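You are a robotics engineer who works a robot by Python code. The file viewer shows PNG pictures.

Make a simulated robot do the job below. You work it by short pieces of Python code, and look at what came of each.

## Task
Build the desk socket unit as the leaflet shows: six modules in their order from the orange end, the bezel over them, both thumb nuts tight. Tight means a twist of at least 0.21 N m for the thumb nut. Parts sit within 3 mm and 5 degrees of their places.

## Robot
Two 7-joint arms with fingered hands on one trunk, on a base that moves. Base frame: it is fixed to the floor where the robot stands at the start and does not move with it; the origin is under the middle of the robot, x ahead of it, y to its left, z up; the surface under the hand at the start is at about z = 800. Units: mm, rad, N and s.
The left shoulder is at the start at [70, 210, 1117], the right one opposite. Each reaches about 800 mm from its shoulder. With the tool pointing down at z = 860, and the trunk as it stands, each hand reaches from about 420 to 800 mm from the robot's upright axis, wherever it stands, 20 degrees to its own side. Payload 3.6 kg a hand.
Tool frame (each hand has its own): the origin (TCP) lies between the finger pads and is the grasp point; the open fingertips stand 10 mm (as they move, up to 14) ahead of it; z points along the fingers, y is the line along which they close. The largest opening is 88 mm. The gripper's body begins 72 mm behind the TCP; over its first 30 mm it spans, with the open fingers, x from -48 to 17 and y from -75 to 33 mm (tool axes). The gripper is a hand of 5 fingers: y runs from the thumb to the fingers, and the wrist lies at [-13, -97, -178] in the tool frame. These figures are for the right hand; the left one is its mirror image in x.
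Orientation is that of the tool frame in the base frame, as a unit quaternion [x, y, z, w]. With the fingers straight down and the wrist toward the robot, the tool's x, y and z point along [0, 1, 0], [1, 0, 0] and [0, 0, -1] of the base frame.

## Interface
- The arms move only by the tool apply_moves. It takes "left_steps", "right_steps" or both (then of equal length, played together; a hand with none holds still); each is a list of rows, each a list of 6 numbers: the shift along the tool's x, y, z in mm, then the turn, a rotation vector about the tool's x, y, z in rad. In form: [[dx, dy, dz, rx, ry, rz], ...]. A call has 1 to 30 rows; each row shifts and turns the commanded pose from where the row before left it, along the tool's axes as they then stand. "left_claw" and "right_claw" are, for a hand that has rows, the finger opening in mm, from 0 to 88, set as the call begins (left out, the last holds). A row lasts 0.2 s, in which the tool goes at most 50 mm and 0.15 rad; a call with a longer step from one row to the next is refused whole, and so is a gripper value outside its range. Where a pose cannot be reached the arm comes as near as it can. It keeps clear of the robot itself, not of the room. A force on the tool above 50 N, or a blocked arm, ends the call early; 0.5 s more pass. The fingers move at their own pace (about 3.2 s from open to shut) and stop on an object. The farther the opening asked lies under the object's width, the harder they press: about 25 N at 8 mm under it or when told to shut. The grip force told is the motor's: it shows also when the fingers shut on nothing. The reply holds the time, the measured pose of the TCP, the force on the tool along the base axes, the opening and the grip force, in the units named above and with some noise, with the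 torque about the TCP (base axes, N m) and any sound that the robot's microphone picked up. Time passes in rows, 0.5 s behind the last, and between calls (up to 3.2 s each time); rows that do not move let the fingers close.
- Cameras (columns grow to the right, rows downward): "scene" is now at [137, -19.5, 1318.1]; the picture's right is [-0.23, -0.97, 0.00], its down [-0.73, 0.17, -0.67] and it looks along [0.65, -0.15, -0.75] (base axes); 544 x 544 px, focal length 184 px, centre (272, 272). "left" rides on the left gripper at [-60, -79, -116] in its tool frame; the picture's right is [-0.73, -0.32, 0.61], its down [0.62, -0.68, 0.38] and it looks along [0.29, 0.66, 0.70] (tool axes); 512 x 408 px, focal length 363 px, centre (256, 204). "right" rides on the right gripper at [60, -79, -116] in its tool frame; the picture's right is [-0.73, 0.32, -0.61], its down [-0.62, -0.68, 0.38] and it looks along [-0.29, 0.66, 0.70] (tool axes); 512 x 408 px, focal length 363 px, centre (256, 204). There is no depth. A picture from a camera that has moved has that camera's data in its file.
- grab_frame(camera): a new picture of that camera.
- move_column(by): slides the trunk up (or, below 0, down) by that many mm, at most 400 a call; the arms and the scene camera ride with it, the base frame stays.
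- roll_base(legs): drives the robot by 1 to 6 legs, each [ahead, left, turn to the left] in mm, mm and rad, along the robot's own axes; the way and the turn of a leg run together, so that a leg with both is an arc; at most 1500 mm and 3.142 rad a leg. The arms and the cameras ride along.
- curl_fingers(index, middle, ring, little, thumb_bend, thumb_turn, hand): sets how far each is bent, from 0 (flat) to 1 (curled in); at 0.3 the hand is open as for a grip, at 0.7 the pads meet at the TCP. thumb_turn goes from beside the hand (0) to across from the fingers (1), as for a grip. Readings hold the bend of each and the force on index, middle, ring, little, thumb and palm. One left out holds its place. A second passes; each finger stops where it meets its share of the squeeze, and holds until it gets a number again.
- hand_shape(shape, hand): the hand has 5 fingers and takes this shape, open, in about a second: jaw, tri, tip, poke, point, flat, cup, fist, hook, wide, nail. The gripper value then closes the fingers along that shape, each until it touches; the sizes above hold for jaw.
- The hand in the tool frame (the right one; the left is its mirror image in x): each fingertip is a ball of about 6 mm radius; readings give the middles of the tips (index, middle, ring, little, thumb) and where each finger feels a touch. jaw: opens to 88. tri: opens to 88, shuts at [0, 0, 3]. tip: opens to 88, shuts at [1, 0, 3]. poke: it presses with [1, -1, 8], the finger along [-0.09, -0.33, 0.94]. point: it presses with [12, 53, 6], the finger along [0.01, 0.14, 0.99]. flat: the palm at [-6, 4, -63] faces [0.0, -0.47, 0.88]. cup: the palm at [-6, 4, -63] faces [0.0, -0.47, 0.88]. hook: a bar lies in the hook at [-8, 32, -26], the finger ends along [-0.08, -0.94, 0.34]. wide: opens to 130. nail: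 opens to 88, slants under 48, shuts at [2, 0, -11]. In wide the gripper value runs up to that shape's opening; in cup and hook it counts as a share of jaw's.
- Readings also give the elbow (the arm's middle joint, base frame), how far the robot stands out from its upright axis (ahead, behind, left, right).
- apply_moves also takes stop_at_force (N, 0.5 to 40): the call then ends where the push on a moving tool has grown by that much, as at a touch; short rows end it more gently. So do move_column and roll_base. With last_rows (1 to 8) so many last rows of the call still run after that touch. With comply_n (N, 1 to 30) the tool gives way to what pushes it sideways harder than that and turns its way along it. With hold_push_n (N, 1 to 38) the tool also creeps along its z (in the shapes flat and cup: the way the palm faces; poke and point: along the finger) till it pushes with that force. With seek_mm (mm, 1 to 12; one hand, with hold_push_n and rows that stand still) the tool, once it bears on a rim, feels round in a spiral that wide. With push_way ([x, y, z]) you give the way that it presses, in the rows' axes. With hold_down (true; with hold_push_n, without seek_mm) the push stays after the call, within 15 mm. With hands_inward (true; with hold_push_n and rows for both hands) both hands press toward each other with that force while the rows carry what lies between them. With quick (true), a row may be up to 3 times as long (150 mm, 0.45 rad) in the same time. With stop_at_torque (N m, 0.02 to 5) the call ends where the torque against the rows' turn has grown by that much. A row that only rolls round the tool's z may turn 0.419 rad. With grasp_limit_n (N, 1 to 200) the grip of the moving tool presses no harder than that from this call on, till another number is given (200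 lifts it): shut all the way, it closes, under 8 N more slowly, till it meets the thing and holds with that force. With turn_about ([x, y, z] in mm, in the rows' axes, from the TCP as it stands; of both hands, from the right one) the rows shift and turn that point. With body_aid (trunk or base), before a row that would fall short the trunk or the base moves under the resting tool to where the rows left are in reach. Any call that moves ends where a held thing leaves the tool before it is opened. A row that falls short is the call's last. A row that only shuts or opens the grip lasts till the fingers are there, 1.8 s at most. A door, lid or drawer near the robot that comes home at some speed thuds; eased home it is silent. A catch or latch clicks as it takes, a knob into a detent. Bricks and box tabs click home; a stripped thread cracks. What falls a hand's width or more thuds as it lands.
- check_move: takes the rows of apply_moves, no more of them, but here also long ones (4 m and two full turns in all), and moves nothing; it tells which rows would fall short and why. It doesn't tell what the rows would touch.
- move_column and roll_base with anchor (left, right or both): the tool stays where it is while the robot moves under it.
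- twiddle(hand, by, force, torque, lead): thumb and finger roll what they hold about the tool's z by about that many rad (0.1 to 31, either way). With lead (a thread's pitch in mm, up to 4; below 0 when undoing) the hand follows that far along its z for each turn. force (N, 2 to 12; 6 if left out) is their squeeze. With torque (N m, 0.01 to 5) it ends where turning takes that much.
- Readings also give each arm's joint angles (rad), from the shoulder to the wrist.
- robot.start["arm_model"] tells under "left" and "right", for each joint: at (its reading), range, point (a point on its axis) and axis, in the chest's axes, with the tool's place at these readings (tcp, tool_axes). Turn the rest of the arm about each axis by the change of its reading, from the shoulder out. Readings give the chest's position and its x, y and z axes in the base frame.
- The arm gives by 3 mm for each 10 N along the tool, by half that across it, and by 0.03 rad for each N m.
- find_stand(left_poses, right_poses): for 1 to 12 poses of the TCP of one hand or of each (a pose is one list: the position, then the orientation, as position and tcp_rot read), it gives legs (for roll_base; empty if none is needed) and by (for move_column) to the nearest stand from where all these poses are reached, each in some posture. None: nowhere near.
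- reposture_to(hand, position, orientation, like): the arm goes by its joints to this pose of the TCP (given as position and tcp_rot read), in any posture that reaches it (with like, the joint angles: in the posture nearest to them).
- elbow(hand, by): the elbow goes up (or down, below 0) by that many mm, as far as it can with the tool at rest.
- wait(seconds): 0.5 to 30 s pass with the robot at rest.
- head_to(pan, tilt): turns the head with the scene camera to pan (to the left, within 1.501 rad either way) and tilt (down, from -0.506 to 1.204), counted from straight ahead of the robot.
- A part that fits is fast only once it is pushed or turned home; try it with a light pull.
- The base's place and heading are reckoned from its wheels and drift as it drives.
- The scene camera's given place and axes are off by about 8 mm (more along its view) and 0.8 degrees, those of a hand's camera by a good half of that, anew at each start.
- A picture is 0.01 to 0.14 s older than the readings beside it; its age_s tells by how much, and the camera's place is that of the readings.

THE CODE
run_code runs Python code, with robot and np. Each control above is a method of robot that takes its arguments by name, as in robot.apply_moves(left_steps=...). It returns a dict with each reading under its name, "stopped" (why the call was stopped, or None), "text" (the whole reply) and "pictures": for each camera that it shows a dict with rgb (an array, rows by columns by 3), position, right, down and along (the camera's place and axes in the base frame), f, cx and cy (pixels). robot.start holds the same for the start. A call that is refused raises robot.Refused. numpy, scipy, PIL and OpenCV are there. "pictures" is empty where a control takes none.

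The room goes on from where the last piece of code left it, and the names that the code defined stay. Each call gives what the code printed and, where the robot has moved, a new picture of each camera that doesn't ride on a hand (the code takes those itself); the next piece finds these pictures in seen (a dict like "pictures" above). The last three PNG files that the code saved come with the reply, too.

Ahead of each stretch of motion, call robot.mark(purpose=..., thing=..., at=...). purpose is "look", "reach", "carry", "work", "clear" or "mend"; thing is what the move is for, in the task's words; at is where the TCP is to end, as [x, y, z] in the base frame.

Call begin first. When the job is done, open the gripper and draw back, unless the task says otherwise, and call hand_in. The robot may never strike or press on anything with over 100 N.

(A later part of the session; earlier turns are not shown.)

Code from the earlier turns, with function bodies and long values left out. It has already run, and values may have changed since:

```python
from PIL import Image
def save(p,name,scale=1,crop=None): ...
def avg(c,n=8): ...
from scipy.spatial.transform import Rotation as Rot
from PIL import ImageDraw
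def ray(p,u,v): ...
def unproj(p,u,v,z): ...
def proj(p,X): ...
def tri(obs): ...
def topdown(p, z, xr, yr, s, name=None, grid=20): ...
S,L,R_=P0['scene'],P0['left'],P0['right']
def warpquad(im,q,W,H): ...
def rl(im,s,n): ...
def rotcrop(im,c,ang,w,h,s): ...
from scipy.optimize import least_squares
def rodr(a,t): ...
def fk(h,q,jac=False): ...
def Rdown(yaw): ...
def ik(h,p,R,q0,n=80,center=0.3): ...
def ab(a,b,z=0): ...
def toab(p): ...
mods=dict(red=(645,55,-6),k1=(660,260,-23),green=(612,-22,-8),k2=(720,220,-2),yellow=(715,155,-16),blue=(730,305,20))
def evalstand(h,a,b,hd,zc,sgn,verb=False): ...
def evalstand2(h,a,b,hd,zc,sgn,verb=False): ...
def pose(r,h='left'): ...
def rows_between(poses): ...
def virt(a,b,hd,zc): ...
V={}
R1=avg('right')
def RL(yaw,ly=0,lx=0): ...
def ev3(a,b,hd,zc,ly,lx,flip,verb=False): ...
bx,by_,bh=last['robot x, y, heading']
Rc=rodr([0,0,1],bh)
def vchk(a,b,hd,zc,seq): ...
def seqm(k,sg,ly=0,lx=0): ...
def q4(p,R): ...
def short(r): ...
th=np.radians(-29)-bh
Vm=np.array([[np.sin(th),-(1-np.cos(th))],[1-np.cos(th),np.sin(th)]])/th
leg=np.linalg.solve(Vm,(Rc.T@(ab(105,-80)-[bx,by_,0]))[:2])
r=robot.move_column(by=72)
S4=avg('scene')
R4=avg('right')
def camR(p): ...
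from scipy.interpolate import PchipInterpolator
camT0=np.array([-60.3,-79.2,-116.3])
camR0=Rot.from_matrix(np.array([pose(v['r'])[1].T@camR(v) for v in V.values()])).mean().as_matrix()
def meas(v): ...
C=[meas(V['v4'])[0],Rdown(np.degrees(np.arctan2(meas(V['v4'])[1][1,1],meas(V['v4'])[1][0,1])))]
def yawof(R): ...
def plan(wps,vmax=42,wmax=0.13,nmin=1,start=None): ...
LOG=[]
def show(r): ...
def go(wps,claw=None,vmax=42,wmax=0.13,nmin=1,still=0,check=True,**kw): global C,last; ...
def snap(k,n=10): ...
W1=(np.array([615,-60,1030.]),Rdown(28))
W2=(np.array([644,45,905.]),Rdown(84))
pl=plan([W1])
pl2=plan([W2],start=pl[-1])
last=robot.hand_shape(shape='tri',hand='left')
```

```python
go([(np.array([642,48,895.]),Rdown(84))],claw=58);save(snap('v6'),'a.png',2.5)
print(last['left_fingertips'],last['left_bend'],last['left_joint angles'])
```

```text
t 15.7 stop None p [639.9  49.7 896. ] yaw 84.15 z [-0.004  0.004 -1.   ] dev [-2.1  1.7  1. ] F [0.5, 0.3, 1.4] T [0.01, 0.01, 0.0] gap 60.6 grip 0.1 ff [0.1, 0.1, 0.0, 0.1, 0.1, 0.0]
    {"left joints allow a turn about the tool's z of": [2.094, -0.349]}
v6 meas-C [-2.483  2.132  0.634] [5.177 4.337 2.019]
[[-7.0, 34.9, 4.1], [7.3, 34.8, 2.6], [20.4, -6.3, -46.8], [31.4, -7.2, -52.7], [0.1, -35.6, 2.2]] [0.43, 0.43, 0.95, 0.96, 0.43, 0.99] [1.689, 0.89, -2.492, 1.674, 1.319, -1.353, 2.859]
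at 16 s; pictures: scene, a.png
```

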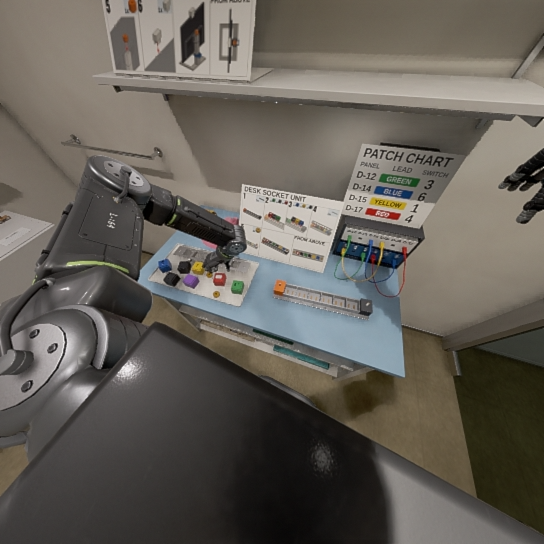

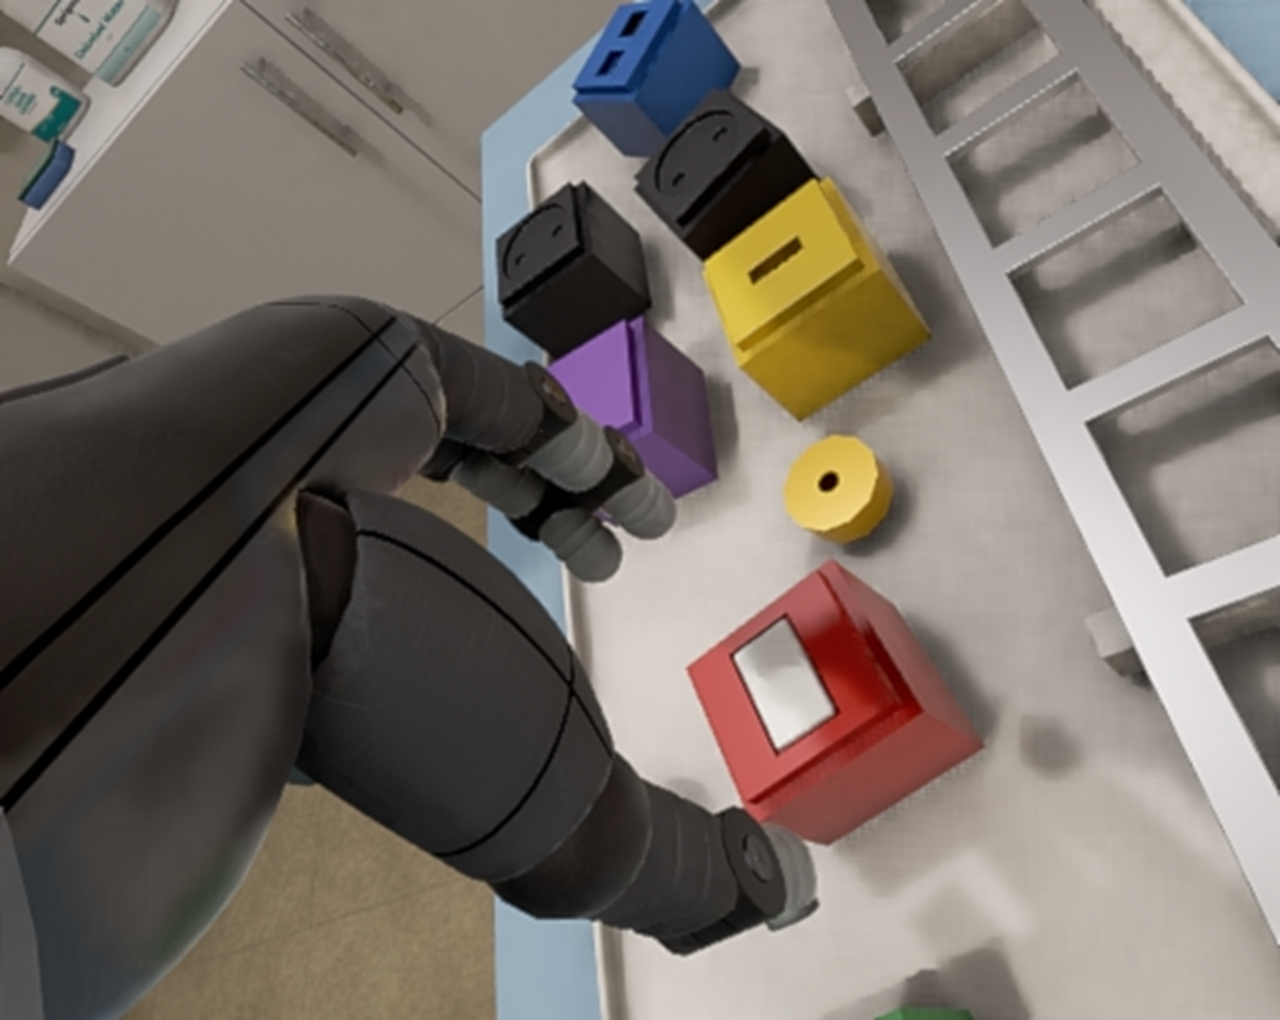

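```python
save(V['v6'],'a.png',7,(210,160,410,380))
save(V['v6'],'b.png',7,(190,0,390,200))
save(V['v5'],'c.png',6,(205,180,425,400))
```

```text
at 16 s; pictures: a.png, b.png, c.png
```

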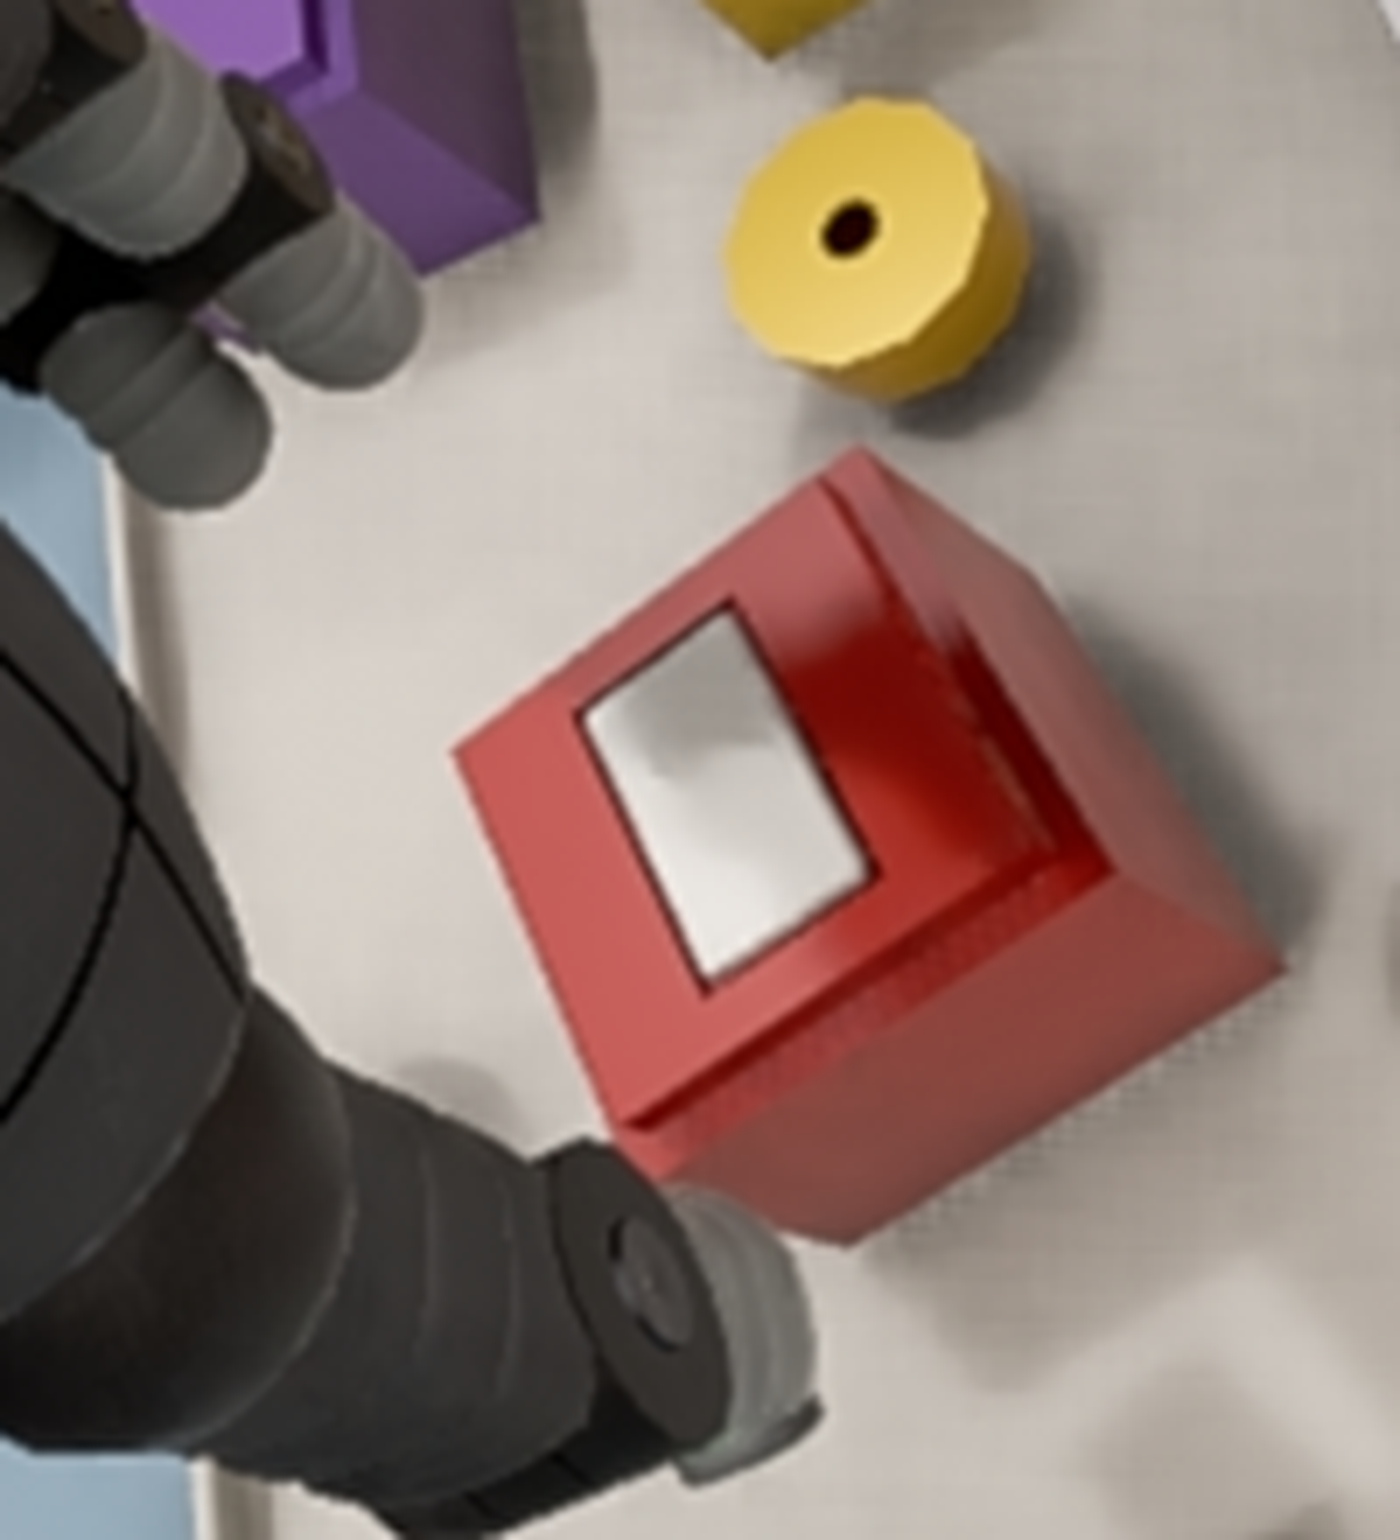

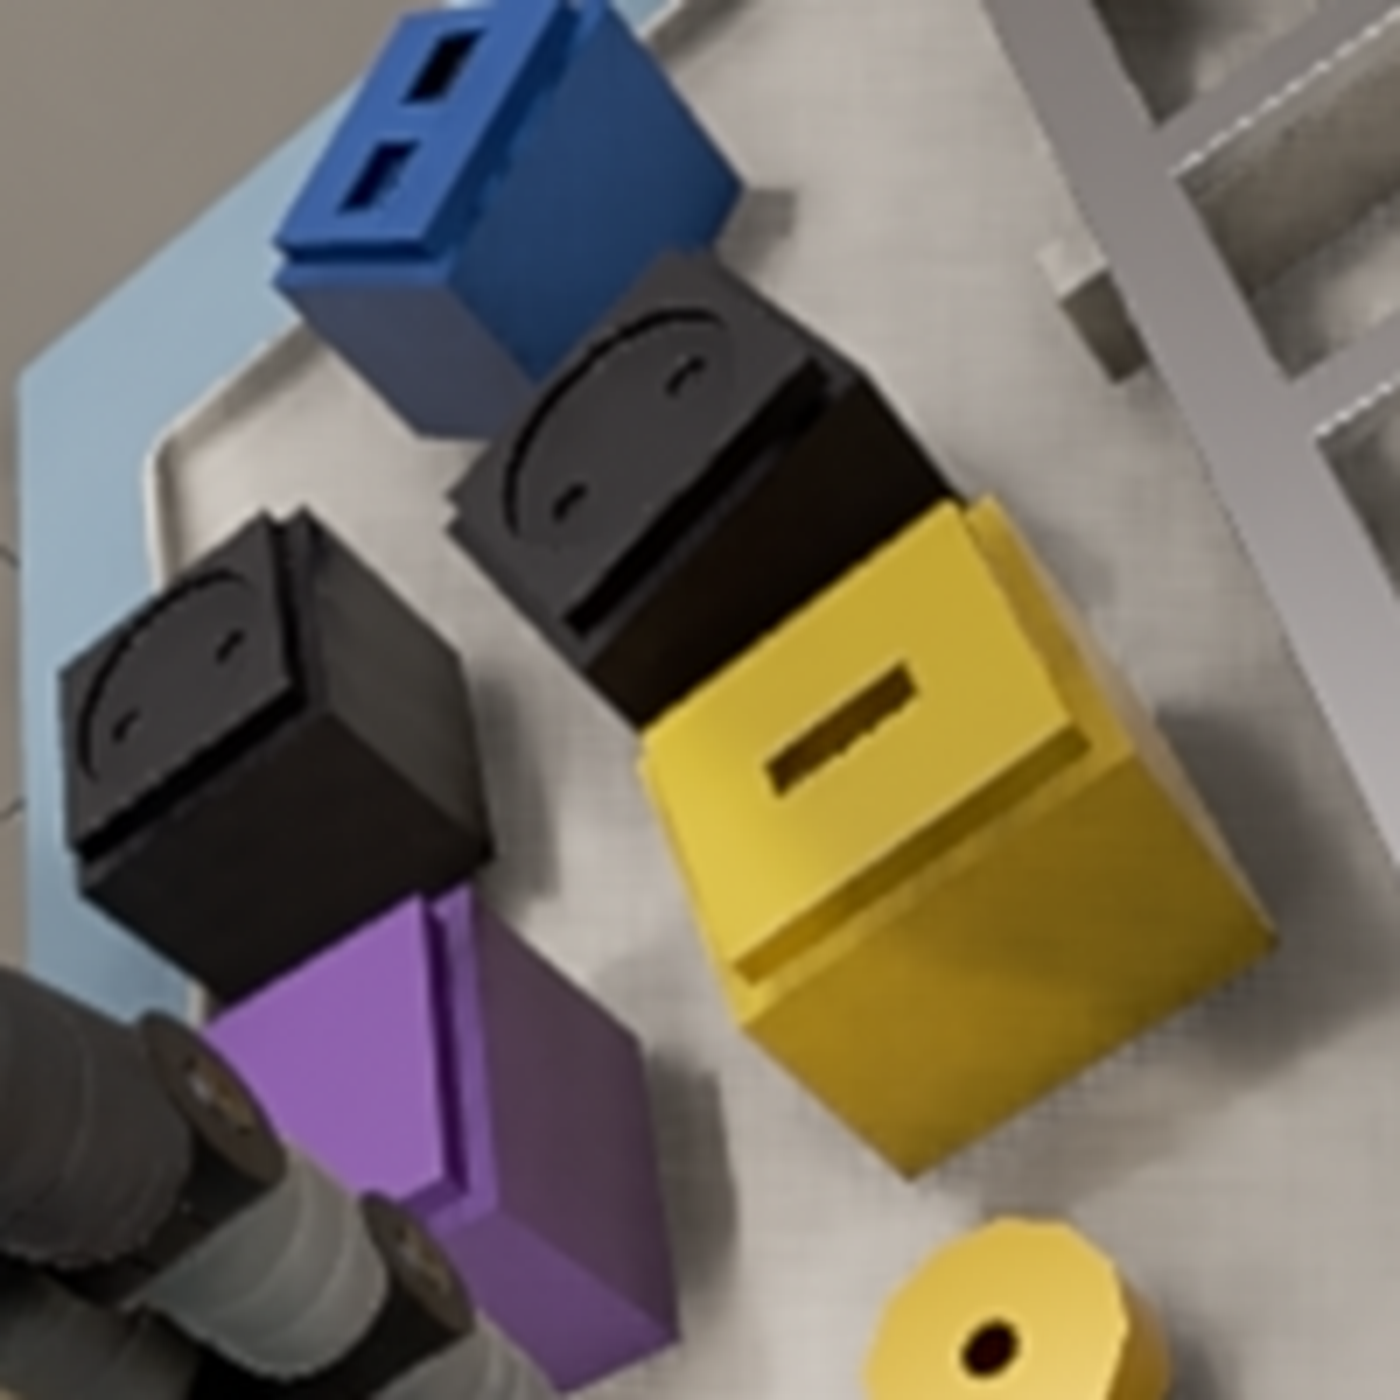

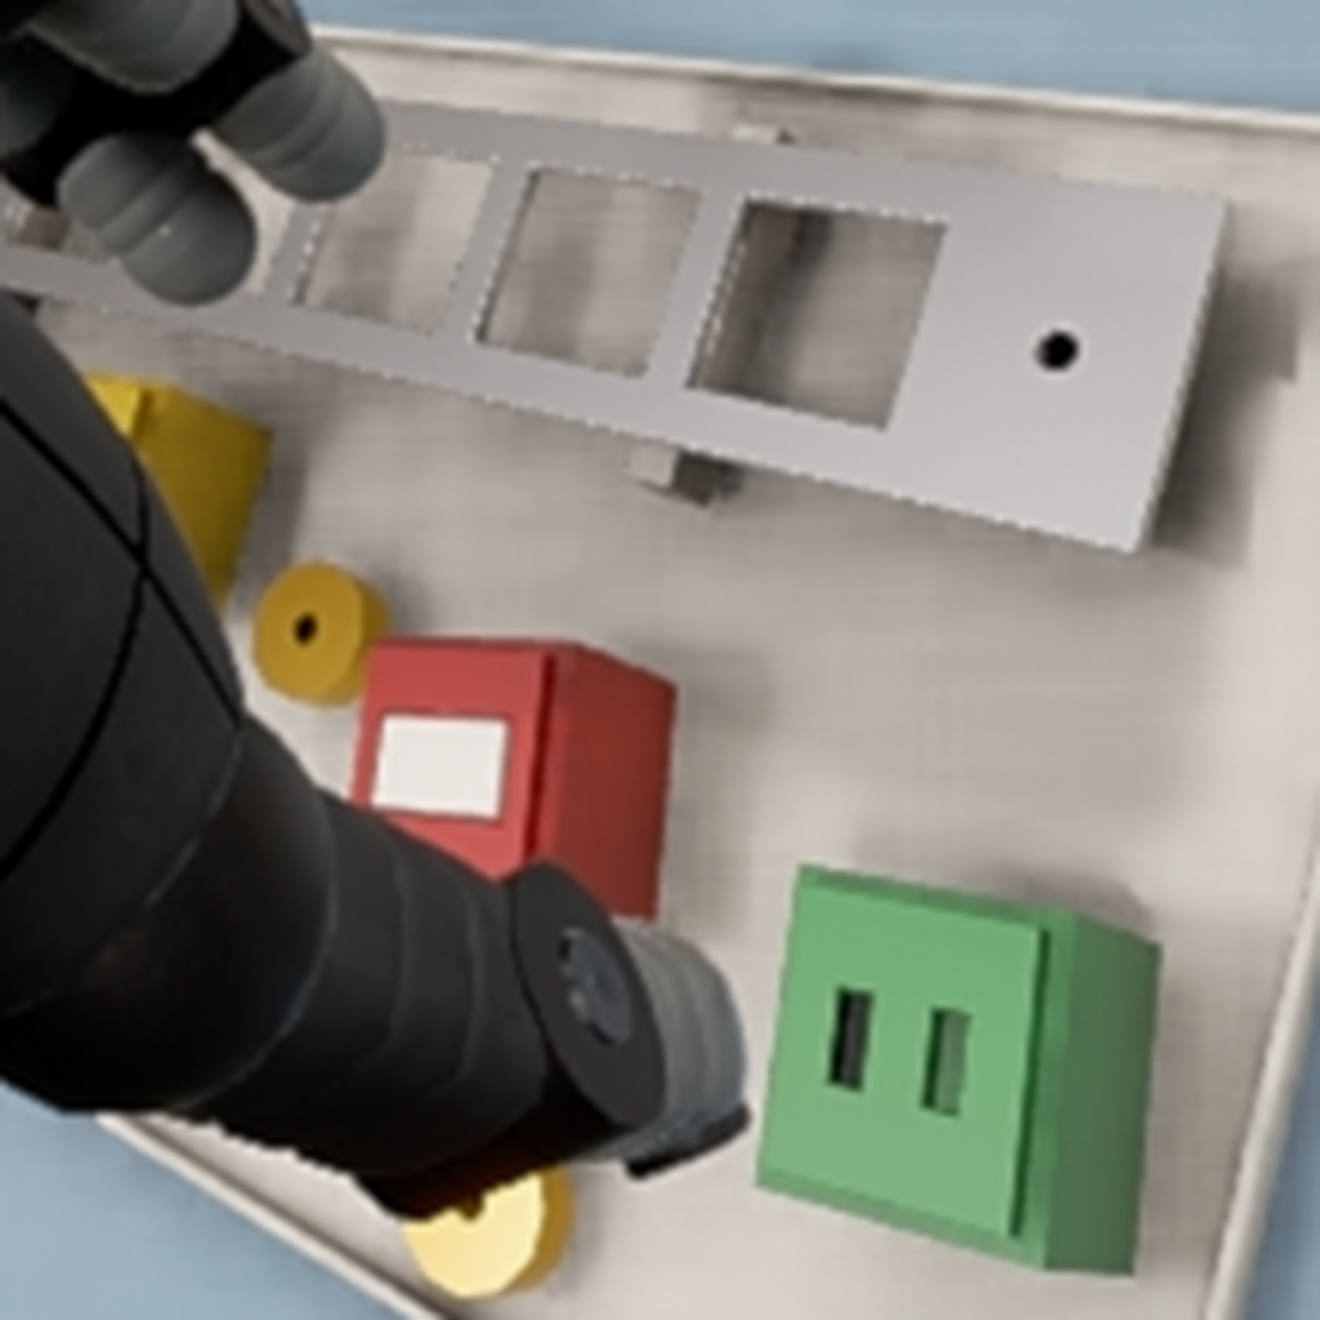

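```python
PAR={}  # name -> [value, prior, sigma]
def par(n,v,s): PAR[n]=[float(v),float(v),float(s)]
for i in range(3): par(f'ct{i}',0,3);par(f'cr{i}',0,0.008)
par('fs',1,0.004);par('k1',0,0.01)
for n,v in dict(L=44,W=41,H=37,l=38,w=35,h=3,zt=804,zn=815).items():par(n,v,10)
m0=dict(mods);m0['purple']=(644,176,-25)
for k,v in m0.items():par(k+'x',v[0],30);par(k+'y',v[1],30);par(k+'a',v[2],20)
par('n1x',680,50);par('n1y',105,50)
for n,v in dict(bx=760,by=110,ba=-21,bz=822,pitch=48,wl=39,ww=36,bL=185,bW=27,bh=162).items():par(n,v,30)
for n in 'xy':par('s0'+n,0,8)
par('s0a',0,0.02)
def addview(k,sp=0.55,sr=0.0013):
    V[k]['m']=meas(V[k])
    for i in range(3):par(f'{k}p{i}',0,sp);par(f'{k}r{i}',0,sr)
def val():return {k:v[0] for k,v in PAR.items()}
def toolpose(k,P):
    p,R=V[k]['m'];p=p+[P[f'{k}p{i}'] for i in range(3)];R=Rot.from_rotvec([P[f'{k}r{i}'] for i in range(3)]).as_matrix()@R
    if k in('v0','v1'):
        Q=rodr([0,0,1],P['s0a']);p=Q@p+[P['s0x'],P['s0y'],0];R=Q@R
    return p,R
def mount(P):return camT0+[P[f'ct{i}'] for i in range(3)],Rot.from_rotvec([P[f'cr{i}'] for i in range(3)]).as_matrix()@camR0
def cam(k,P=None):
    P=P or val();p,R=toolpose(k,P);t,Q=mount(P);M=R@Q
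    return dict(position=p+R@t,right=M[:,0],down=M[:,1],along=M[:,2],f=363.3*P['fs'],cx=256.,cy=204.,k1=P['k1'],rgb=V[k]['rgb'],tp=p,tR=R)
def proj(p,X):
    X=np.asarray(X,float)-p['position'];w=X@p['along'];x=(X@p['right'])/w;y=(X@p['down'])/w
    d=1+p.get('k1',0)*np.minimum(x*x+y*y,2)
    return np.stack([p['cx']+p['f']*x*d,p['cy']+p['f']*y*d],-1)
def ray(p,u,v):
    x=(u-p['cx'])/p['f'];y=(v-p['cy'])/p['f'];d=1+p.get('k1',0)*(x*x+y*y)
    d=p['along']+p['right']*x/d+p['down']*y/d;return d/np.linalg.norm(d)
def pl2(x,y,a,u,v,z):
    a=np.radians(a);return np.array([x+u*np.cos(a)-v*np.sin(a),y+u*np.sin(a)+v*np.cos(a),z])
def mloc(P,su,sv,lv):
    return np.array([su*P['L']/2,sv*P['W']/2,P['H']*lv]) if lv<2 else np.array([su*P['l']/2,sv*P['w']/2,P['H']+P['h']])
def Mpt(n,su,sv,lv):
    def f(P,c):
        l=mloc(P,su,sv,lv);return pl2(P[n+'x'],P[n+'y'],P[n+'a'],l[0],l[1],P['zt']+l[2])
    return f
def Npt(n):return lambda P,c:np.array([P[n+'x'],P[n+'y'],P['zn']])
def Bw(i,far,left):return lambda P,c:pl2(P['bx'],P['by'],P['ba'],far*P['ww']/2,(3.5-i)*P['pitch']+left*P['wl']/2,P['bz'])
def Bc(far,left):return lambda P,c:pl2(P['bx'],P['by'],P['ba'],far*P['bW'],left*P['bL'],P['bz'])
def Bh(left):return lambda P,c:pl2(P['bx'],P['by'],P['ba'],0,left*P['bh'],P['bz'])
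def Tp(x):return lambda P,c:c['tp']+c['tR']@np.array(x)
OBS=[]
def ob(k,crop,items,s=0.35):
    for it in items:
        if isinstance(it[0],str): f=Mpt(*it[:4]);lab=str(it[:4])
        else: f=it[0];lab=''
        OBS.append((k,f,np.array([crop[0]+it[-2]/crop[2],crop[1]+it[-1]/crop[2]]),s,lab+str(it[-2:])))
def solve(free=None,views=None,verb=True):
    names_=free or list(PAR);P=val();obs=[o for o in OBS if views is None or o[0] in views]
    pr=np.array([PAR[n][1] for n in names_]);sg=np.array([PAR[n][2] for n in names_]);vs=set(o[0] for o in obs)
    def res(x):
        P.update(zip(names_,pr+x*sg));cs={k:cam(k,P) for k in vs}
        return np.concatenate([(proj(cs[k],f(P,cs[k]))-uv)/s for k,f,uv,s,_ in obs]+[x])
    sol=least_squares(res,(np.array([PAR[n][0] for n in names_])-pr)/sg,loss='soft_l1',f_scale=2.5,max_nfev=40,x_scale='jac')
    e=res(sol.x)[:2*len(obs)].reshape(-1,2)
    sd=np.sqrt(np.diag(np.linalg.inv(sol.jac.T@sol.jac)))*sg
    for n in names_:PAR[n][0]=P[n]
    print('rms',np.sqrt((e**2).mean()).round(2),'outl',[(o[0],o[4],(x*o[3]).round(1).tolist()) for o,x in zip(obs,e) if np.abs(x).max()>2.8])
    if verb:print(' '.join(f'{n}={P[n]:.4f}±{s:.4f}' if PAR[n][2]<.1 else f'{n}={P[n]:.2f}±{s:.2f}' for n,s in zip(names_,sd) if verb==2 or not(n[0]=='v' and n[1].isdigit())))
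for k in['v0','v1','v5','v6']:addview(k)
ob('v1',(262,135,8),[('yellow',-1,1,2,945,360),('yellow',-1,-1,2,1178,258),('yellow',-1,-1,0,1281,372),('yellow',-1,1,0,1024,485),('yellow',1,1,2,858,178),('yellow',1,-1,1,1116,44),
('k2',-1,1,0,701,699),('k2',-1,-1,0,908,552),('k2',1,-1,1,692,287),('k2',1,1,2,496,438),('k2',-1,1,2,606,596),('k2',-1,-1,2,795,464),
('k1',-1,-1,0,870,1048),('k1',1,-1,1,727,716),('k1',1,1,2,488,796),('k1',-1,1,1,522,1057),('k1',-1,-1,2,742,963),('k1',1,-1,0,818,790),
('blue',-1,-1,0,447,749),('blue',-1,1,0,315,940),('blue',1,-1,1,188,569),('blue',1,1,2,58,752),('blue',-1,1,2,193,848),('blue',-1,-1,2,316,680),
('purple',1,1,2,986,540),('purple',-1,1,2,1038,762),('purple',1,-1,1,1303,448),('purple',-1,1,0,1115,866),(Bh(1),248,271),(Bc(1,1),153,192),(Bc(-1,1),183,438),(Bw(1,1,1),352,147)])
ob('v0',(220,0,4),[('red',-1,1,0,1087,527),('red',1,1,1,937,324),('red',-1,1,2,1063,415),('red',1,-1,2,1125,194),('purple',-1,-1,0,775,803),('purple',-1,1,0,594,852),('purple',-1,-1,2,702,732),('purple',1,1,2,516,650),('purple',-1,1,2,538,779),
('yellow',-1,-1,0,697,566),('yellow',-1,1,2,497,555),('yellow',-1,-1,2,628,483),('k2',-1,-1,0,487,681),('k2',1,1,2,254,613),('k1',-1,-1,0,452,963),('k1',-1,1,1,247,968),('blue',-1,-1,0,234,806),('blue',-1,1,0,157,915),(Npt('n1'),807,459),(Bh(1),135,546),(Bw(5,-1,-1),985,147),(Bw(5,-1,1),818,232),(Bw(4,-1,-1),785,250),(Bw(4,-1,1),637,330)])
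ob('v5',(205,180,6),[('green',1,1,1,800,864),('green',1,-1,1,1075,911),('green',1,-1,0,1161,944),('green',-1,-1,0,1134,1275),('green',-1,-1,1,1043,1269),('green',-1,1,1,757,1185),('green',1,-1,2,1038,924),('green',-1,-1,2,1006,1234),
('red',1,-1,0,678,686),('red',1,-1,1,575,642),('red',1,-1,2,541,653),('yellow',1,-1,0,274,430),(Npt('n1'),305,628),(Bw(6,1,1),745,202),(Bw(6,1,-1),949,222),(Bw(6,-1,-1),888,430),(Bw(6,-1,1),685,385),(Bw(5,1,1),532,169),(Bw(5,1,-1),700,187),(Bw(5,-1,-1),643,376),(Bw(5,-1,1),476,341),(Bh(-1),1057,350),(Bc(1,-1),1228,198),(Bc(-1,-1),1134,550)])
ob('v6',(210,160,7),[('red',-1,1,2,450,752),('red',1,1,2,818,480),('red',1,-1,2,1043,850),('red',-1,-1,2,617,1123),('red',1,1,1,860,443),('red',1,-1,1,1115,869),('red',1,-1,0,1289,968),('red',-1,-1,0,848,1248),('red',1,1,0,1031,568),(Npt('n1'),851,228),('purple',1,-1,0,541,220)])
ob('v6',(190,0,7),[('yellow',1,1,2,950,498),('yellow',1,-1,2,1070,718),('yellow',-1,-1,2,728,962),('yellow',1,1,1,990,494),('yellow',1,-1,1,1135,752),('yellow',-1,-1,1,742,1026),('yellow',1,-1,0,1280,940),('yellow',-1,-1,0,911,1182),
('k2',-1,1,2,445,494),('k2',-1,-1,2,563,619),('k2',1,-1,2,812,355),('k2',1,-1,1,865,372),('k2',-1,1,1,445,526),('k1',1,1,2,266,511),('k1',1,1,1,303,505),('k1',-1,1,2,59,672),('k1',1,-1,2,288,686),('k1',-1,-1,2,73,846),('k1',-1,-1,1,79,891),('k1',1,-1,0,495,857),('k1',1,1,0,458,655),
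('blue',-1,1,2,273,241),('blue',-1,-1,2,423,238),('blue',-1,1,1,273,285),('blue',-1,-1,1,450,283),('blue',1,-1,0,744,186),('blue',-1,1,0,420,436),('purple',1,1,2,420,894),('purple',1,-1,2,443,1177),('purple',1,1,1,470,881),('purple',1,1,0,638,1040)])
ob('v6',(0,0,2.5),[(Bw(2,-1,1),895,63),(Bw(3,-1,1),945,156),(Bw(4,-1,1),1007,274),(Bw(5,-1,1),1086,424),(Bw(6,-1,1),1189,620),(Bw(3,1,1),1078,71),(Bw(4,1,1),1161,186),(Bw(5,1,1),1272,338),(Bw(2,-1,-1),935,135),(Bw(3,-1,-1),993,247),(Bw(4,-1,-1),1067,389),(Bw(5,-1,-1),1166,576),(Bw(2,1,-1),1060,50),(Bw(3,1,-1),1141,160),(Bw(4,1,-1),1245,303)],0.6)
solve()
for k,cr,its in [('v6',(210,160,7),[(345,313),(191,430)]),('v5',(205,180,6),[(320,137),(190,236)])]:
    for i,it in enumerate(its):
        x=V[k]['r']['left_fingertips'][i];c=cam(k);print(proj(c,Tp(x)(0,c))-[cr[0]+it[0]/cr[2],cr[1]+it[1]/cr[2]])
        ob(k,cr,[(Tp(x),*it)],1.5)
solve(verb=2)
```

```text
rms 1.65 outl [('v1', "('yellow', 1, 1, 2)(858, 178)", [1.5, -0.9]), ('v1', "('purple', 1, 1, 2)(986, 540)", [1.9, -1.5]), ('v1', "('purple', -1, 1, 2)(1038, 762)", [0.6, 1.0]), ('v1', "('purple', 1, -1, 1)(1303, 448)", [-1.9, -0.4]), ('v1', "('purple', -1, 1, 0)(1115, 866)", [0.3, 1.6]), ('v0', "('red', -1, 1, 2)(1063, 415)", [-0.5, -1.0]), ('v0', "('red', 1, -1, 2)(1125, 194)", [-1.0, 0.0]), ('v0', "('purple', -1, -1, 0)(775, 803)", [-1.5, 2.2]), ('v0', "('purple', -1, 1, 0)(594, 852)", [0.5, 1.5]), ('v0', "('purple', 1, 1, 2)(516, 650)", [1.9, -1.3]), ('v0', '(985, 147)', [1.0, -0.8]), ('v5', "('red', 1, -1, 2)(541, 653)", [1.0, -0.3]), ('v6', "('red', -1, 1, 2)(450, 752)", [0.9, -1.5]), ('v6', "('red', 1, 1, 2)(818, 480)", [-0.7, -1.2]), ('v6', "('purple', 1, -1, 0)(541, 220)", [0.0, -2.4]), ('v6', "('purple', 1, 1, 2)(420, 894)", [1.0, 0.9]), ('v6', "('purple', 1, -1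, 2)(443, 1177)", [0.7, -2.7]), ('v6', "('purple', 1, 1, 1)(470, 881)", [0.4, 1.6])]
ct0=4.66±1.30 cr0=-0.0051±0.0014 ct1=-0.86±1.46 cr1=0.0005±0.0016 ct2=0.09±2.76 cr2=0.0004±0.0070 fs=0.9951±0.0029 k1=0.0040±0.0033 L=44.23±0.24 W=41.81±0.24 H=33.74±0.23 l=38.32±0.23 w=36.24±0.23 h=4.77±0.13 zt=804.05±3.00 zn=815.99±2.99 redx=638.61±1.14 redy=64.34±1.18 reda=-6.83±0.43 k1x=654.13±2.11 k1y=270.61±1.72 k1a=-21.01±0.47 greenx=595.23±1.01 greeny=-12.98±1.02 greena=-11.17±0.47 k2x=714.00±1.97 k2y=229.69±1.84 k2a=-1.73±0.49 yellowx=704.76±1.62 yellowy=163.54±1.64 yellowa=-15.59±0.45 bluex=729.18±2.52 bluey=319.55±2.17 bluea=21.26±0.51 purplex=637.18±1.61 purpley=186.23±1.42 purplea=-24.81±0.55 n1x=673.05±1.36 n1y=115.99±1.42 bx=759.38±1.60 by=118.09±1.87 ba=-20.76±0.41 bz=821.90±2.98 pitch=48.99±0.25 wl=39.12±0.26 ww=36.76±0.25 bL=186.47±0.94 bW=28.88±0.26 bh=166.80±0.86 s0x=-3.68±2.52 s0y=0.27±2.35 s0a=0.0073±0.0021
[-1.319 -3.714]
[-2.446 -3.16 ]
[-1.585 -3.744]
[-0.488 -4.406]
rms 1.63 outl [('v1', "('yellow', 1, 1, 2)(858, 178)", [1.5, -0.9]), ('v1', "('purple', 1, 1, 2)(986, 540)", [1.9, -1.5]), ('v1', "('purple', -1, 1, 2)(1038, 762)", [0.6, 1.0]), ('v1', "('purple', 1, -1, 1)(1303, 448)", [-1.9, -0.4]), ('v1', "('purple', -1, 1, 0)(1115, 866)", [0.3, 1.6]), ('v0', "('red', -1, 1, 2)(1063, 415)", [-0.5, -1.0]), ('v0', "('red', 1, -1, 2)(1125, 194)", [-1.0, 0.0]), ('v0', "('purple', -1, -1, 0)(775, 803)", [-1.5, 2.2]), ('v0', "('purple', -1, 1, 0)(594, 852)", [0.5, 1.5]), ('v0', "('purple', 1, 1, 2)(516, 650)", [1.9, -1.3]), ('v0', '(985, 147)', [1.0, -0.8]), ('v6', "('red', -1, 1, 2)(450, 752)", [0.9, -1.5]), ('v6', "('red', 1, 1, 2)(818, 480)", [-0.7, -1.2]), ('v6', "('purple', 1, -1, 0)(541, 220)", [0.0, -2.4]), ('v6', "('purple', 1, 1, 2)(420, 894)", [1.0, 0.9]), ('v6',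 "('purple', 1, -1, 2)(443, 1177)", [0.7, -2.7]), ('v6', "('purple', 1, 1, 1)(470, 881)", [0.4, 1.6])]
ct0=3.63±0.74 cr0=-0.0053±0.0013 ct1=-0.39±1.34 cr1=0.0010±0.0015 ct2=-1.91±1.22 cr2=0.0003±0.0066 fs=0.9949±0.0028 k1=0.0033±0.0032 L=44.32±0.22 W=41.90±0.22 H=33.80±0.23 l=38.40±0.21 w=36.31±0.22 h=4.78±0.13 zt=805.57±1.52 zn=817.52±1.52 redx=639.56±0.59 redy=64.61±1.11 reda=-6.82±0.42 k1x=655.10±1.67 k1y=271.28±1.65 k1a=-21.00±0.46 greenx=596.07±0.66 greeny=-12.97±0.95 greena=-11.16±0.45 k2x=715.09±1.43 k2y=230.30±1.76 k2a=-1.73±0.47 yellowx=705.84±1.04 yellowy=164.01±1.57 yellowa=-15.60±0.44 bluex=730.31±2.01 bluey=320.34±2.07 bluea=21.27±0.50 purplex=638.12±1.16 purpley=186.73±1.36 purplea=-24.81±0.54 n1x=674.06±0.80 n1y=116.37±1.35 bx=760.59±0.93 by=118.48±1.78 ba=-20.76±0.39 bz=823.41±1.50 pitch=49.10±0.23 wl=39.22±0.25 ww=36.85±0.23 bL=186.92±0.83 bW=28.94±0.26 bh=167.20±0.77 s0x=-3.54±2.33 s0y=1.50±2.01 s0a=0.0075±0.0021 v0p0=-0.07±0.46 v0r0=-0.0024±0.0015 v0p1=-0.23±0.46 v0r1=0.0000±0.0011 v0p2=0.56±0.46 v0r2=-0.0006±0.0011 v1p0=0.05±0.46 v1r0=0.0013±0.0013 v1p1=0.24±0.47 v1r1=0.0001±0.0011 v1p2=0.31±0.51 v1r2=0.0006±0.0011 v5p0=0.08±0.54 v5r0=0.0007±0.0012 v5p1=0.41±0.51 v5r1=-0.0002±0.0012 v5p2=-0.67±0.51 v5r2=0.0006±0.0012 v6p0=-0.05±0.53 v6r0=-0.0002±0.0012 v6p1=-0.45±0.52 v6r1=0.0002±0.0012 v6p2=-0.23±0.50 v6r2=-0.0006±0.0012
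at 16 s; pictures: none, as the robot has not moved
```

```python
par('hred',4,3)
def mloc(P,su,sv,lv,n=''):
    l=np.array([P['L']/2,P['W']/2,P['H']*lv]) if lv<2 else np.array([P['l']/2,P['w']/2,P['H']+P['hred' if n in('red','purple') else 'h']])
    if n=='purple':l=l[[1,0,2]]
    return l*[su,sv,1]
def Mpt(n,su,sv,lv):
    def f(P,c):
        l=mloc(P,su,sv,lv,n);return pl2(P[n+'x'],P[n+'y'],P[n+'a'],l[0],l[1],P['zt']+l[2])
    return f
import ast
OBS=[(k,Mpt(*ast.literal_eval(lab[:lab.index(')')+1])) if lab.startswith("('") else f,uv,s,lab) for k,f,uv,s,lab in OBS]
solve()
P=val();c=cam('v6');print(c['tp'],c['tR'].T@(np.array([P['redx'],P['redy'],P['zt']])-c['tp']))
print(V['v6']['r']['left_position'],V['v6']['m'][0],C[0])
# rail heights, from the right camera and scene camera
save(R1,'a.png',8,(0,200,170,380))
```

```text
rms 1.18 outl [('v1', "('yellow', 1, 1, 2)(858, 178)", [1.6, -1.2]), ('v1', "('k2', 1, 1, 2)(496, 438)", [0.6, -1.0]), ('v1', "('purple', 1, 1, 2)(986, 540)", [1.3, -0.5]), ('v0', "('red', 1, -1, 2)(1125, 194)", [-1.3, 0.3]), ('v0', "('purple', -1, -1, 2)(702, 732)", [0.5, -1.3]), ('v0', '(985, 147)', [1.0, -0.8]), ('v5', '(745, 202)', [0.3, -1.0]), ('v6', "('red', -1, 1, 2)(450, 752)", [1.0, -0.8]), ('v6', "('red', 1, 1, 0)(1031, 568)", [0.1, 1.2]), ('v6', "('purple', 1, 1, 1)(470, 881)", [-0.5, 1.3])]
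ct0=3.36±0.73 cr0=-0.0031±0.0014 ct1=0.11±1.34 cr1=0.0039±0.0015 ct2=-1.76±1.22 cr2=0.0005±0.0066 fs=0.9947±0.0028 k1=0.0018±0.0031 L=44.57±0.22 W=41.73±0.21 H=34.05±0.23 l=38.84±0.21 w=35.91±0.20 h=4.76±0.14 zt=804.43±1.52 zn=816.72±1.52 redx=639.14±0.59 redy=65.29±1.10 reda=-6.91±0.41 k1x=654.98±1.67 k1y=272.28±1.63 k1a=-21.04±0.46 greenx=595.66±0.65 greeny=-12.52±0.94 greena=-11.29±0.45 k2x=715.10±1.44 k2y=231.23±1.75 k2a=-1.84±0.48 yellowx=705.70±1.04 yellowy=164.80±1.56 yellowa=-15.60±0.43 bluex=730.43±2.01 bluey=321.50±2.06 bluea=21.27±0.50 purplex=638.21±1.15 purpley=187.07±1.34 purplea=-24.63±0.46 n1x=673.81±0.80 n1y=117.08±1.34 bx=760.70±0.93 by=119.31±1.77 ba=-20.78±0.39 bz=822.16±1.50 pitch=49.23±0.23 wl=39.31±0.24 ww=37.00±0.23 bL=187.42±0.82 bW=28.99±0.26 bh=167.62±0.76 s0x=-3.06±2.32 s0y=0.27±1.94 s0a=0.0093±0.0020 hred=4.73±0.20
[639.47   49.847 895.468] [ 1.504 14.883 91.12 ]
[639.9, 49.7, 896.0] [639.517  50.132 895.634] [642.  48. 895.]
at 16 s; pictures: a.png
```

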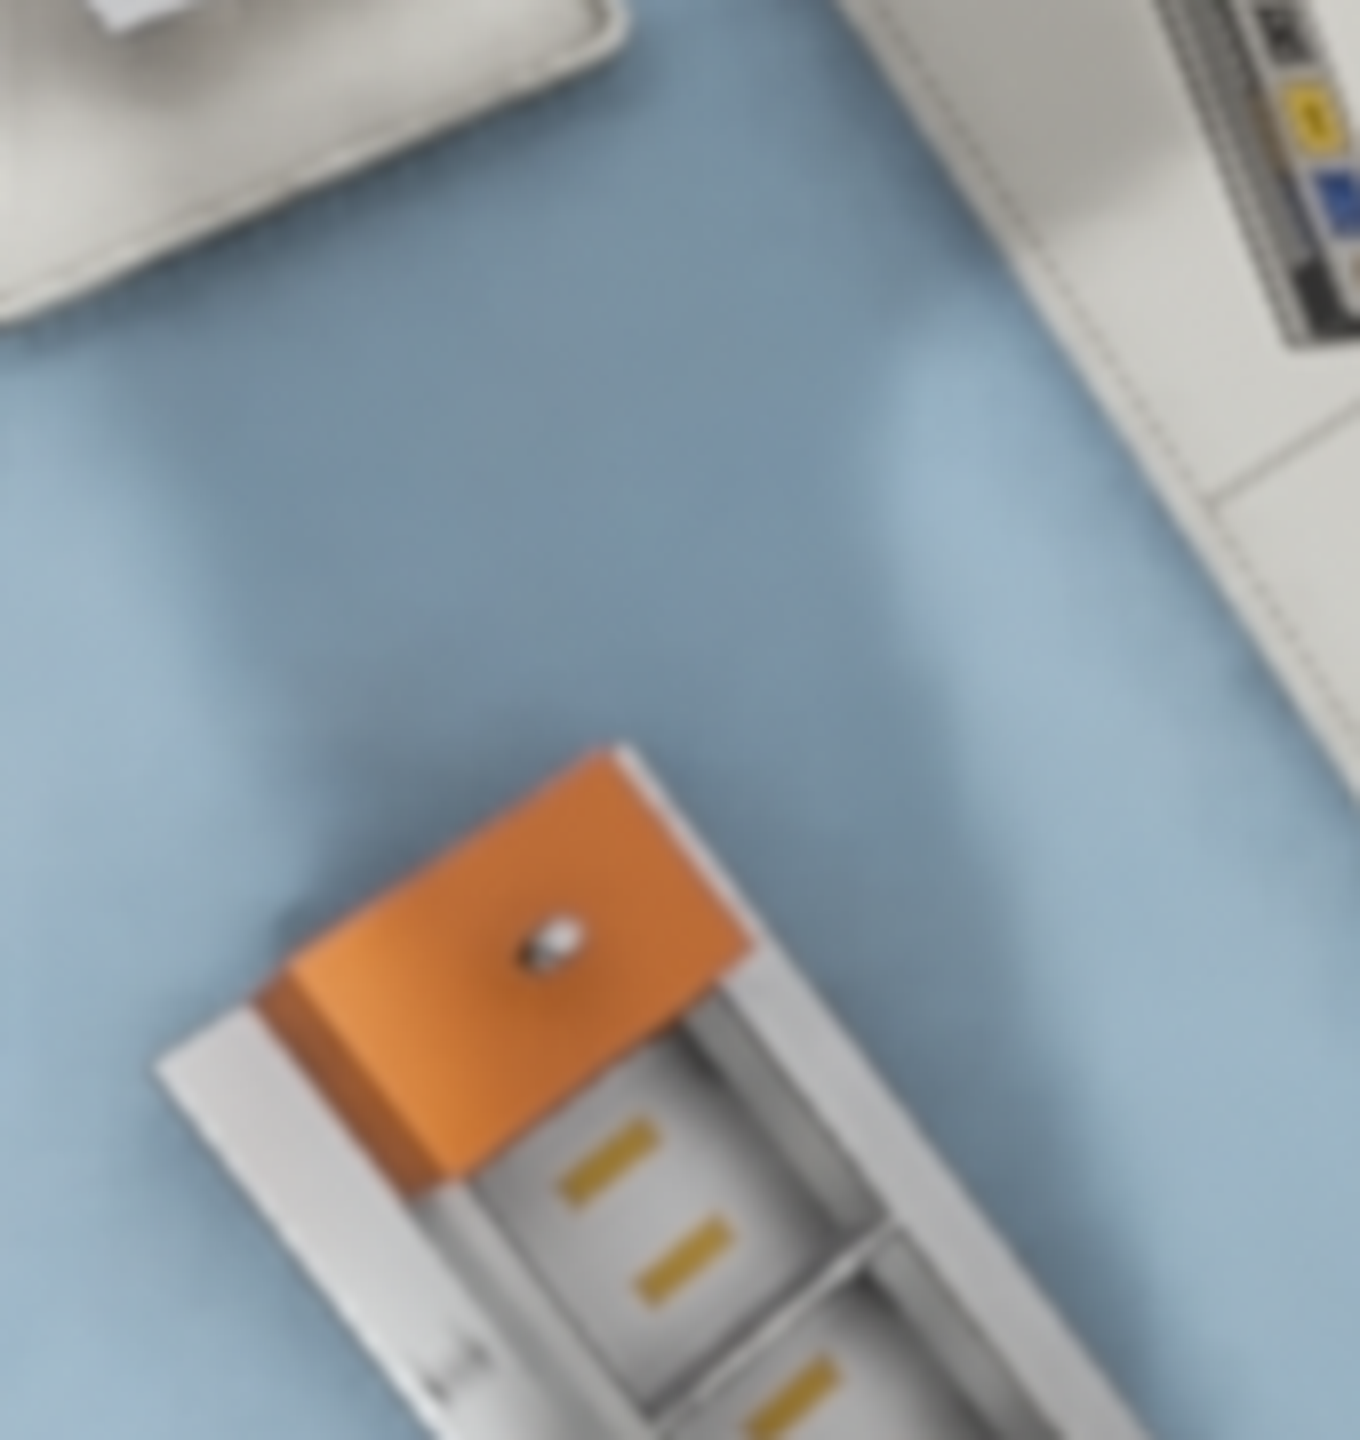

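```python
OFF=np.array([-2.4,1.8,0.8])
C[0]=C[0]+OFF
go([(np.array([639.2,64.3,862.]),Rdown(83.1)),(np.array([639.1,65.2,836.2]),Rdown(83.1))],vmax=22)
snap('v7');addview('v7')
def edges_box(L,W,z0,z1):
    c=[(1,1),(1,-1),(-1,-1),(-1,1)];E=[]
    for i in range(4):
        a,b=c[i],c[(i+1)%4]
        for z in(z0,z1):E.append(((a[0]*L/2,a[1]*W/2,z),(b[0]*L/2,b[1]*W/2,z)))
        E.append(((a[0]*L/2,a[1]*W/2,z0),(a[0]*L/2,a[1]*W/2,z1)))
    return np.array(E)
def medges(P):return np.concatenate([edges_box(P['L'],P['W'],0,P['H']),edges_box(P['l'],P['w'],P['H']+P['h'],P['H']+P['h'])])
def mworld(n,P):return medges(P)@rodr([0,0,1],np.radians(P[n+'a'])).T+[P[n+'x'],P[n+'y'],P['zt']]
def overlay(c,E,name,crop=(180,130,420,380),s=6,pts=()):
    im=Image.fromarray(np.asarray(c['rgb']).astype(np.uint8)).crop(crop);im=im.resize((int(im.width*s),int(im.height*s)),Image.LANCZOS);d=ImageDraw.Draw(im)
    for e in E:
        uv=(proj(c,e)-crop[:2])*s;d.line([tuple(uv[0]),tuple(uv[1])],fill=(0,255,255))
    for X in pts:
        u,v=(proj(c,X)-crop[:2])*s;d.ellipse([u-3,v-3,u+3,v+3],outline=(255,0,255),width=2)
    im.save(name)
def tips(k):
    c=cam(k);return [c['tp']+c['tR']@np.array(V[k]['r']['left_fingertips'][i]) for i in(0,1,4)]
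overlay(cam('v7'),mworld('red',val()),'a.png',pts=tips('v7'))
save(V['v7'],'b.png',2.5)
```

```text
t 17.3 stop None p [639.6  66.8 837.7] yaw 83.23 z [-0.002  0.    -1.   ] dev [0.5 1.6 1.5] F [-0.1, -0.3, -0.5] T [0.02, -0.03, 0.0] gap 60.6 grip 0.1 ff [0.0, 0.0, 0.0, 0.0, 0.0, 0.1]
    {"left joints allow a turn about the tool's z of": [6.283, -0.698]}
v7 meas-C [-0.571  1.269  1.208] [-0.214  2.653  2.149]
at 17 s; pictures: scene, a.png, b.png
```

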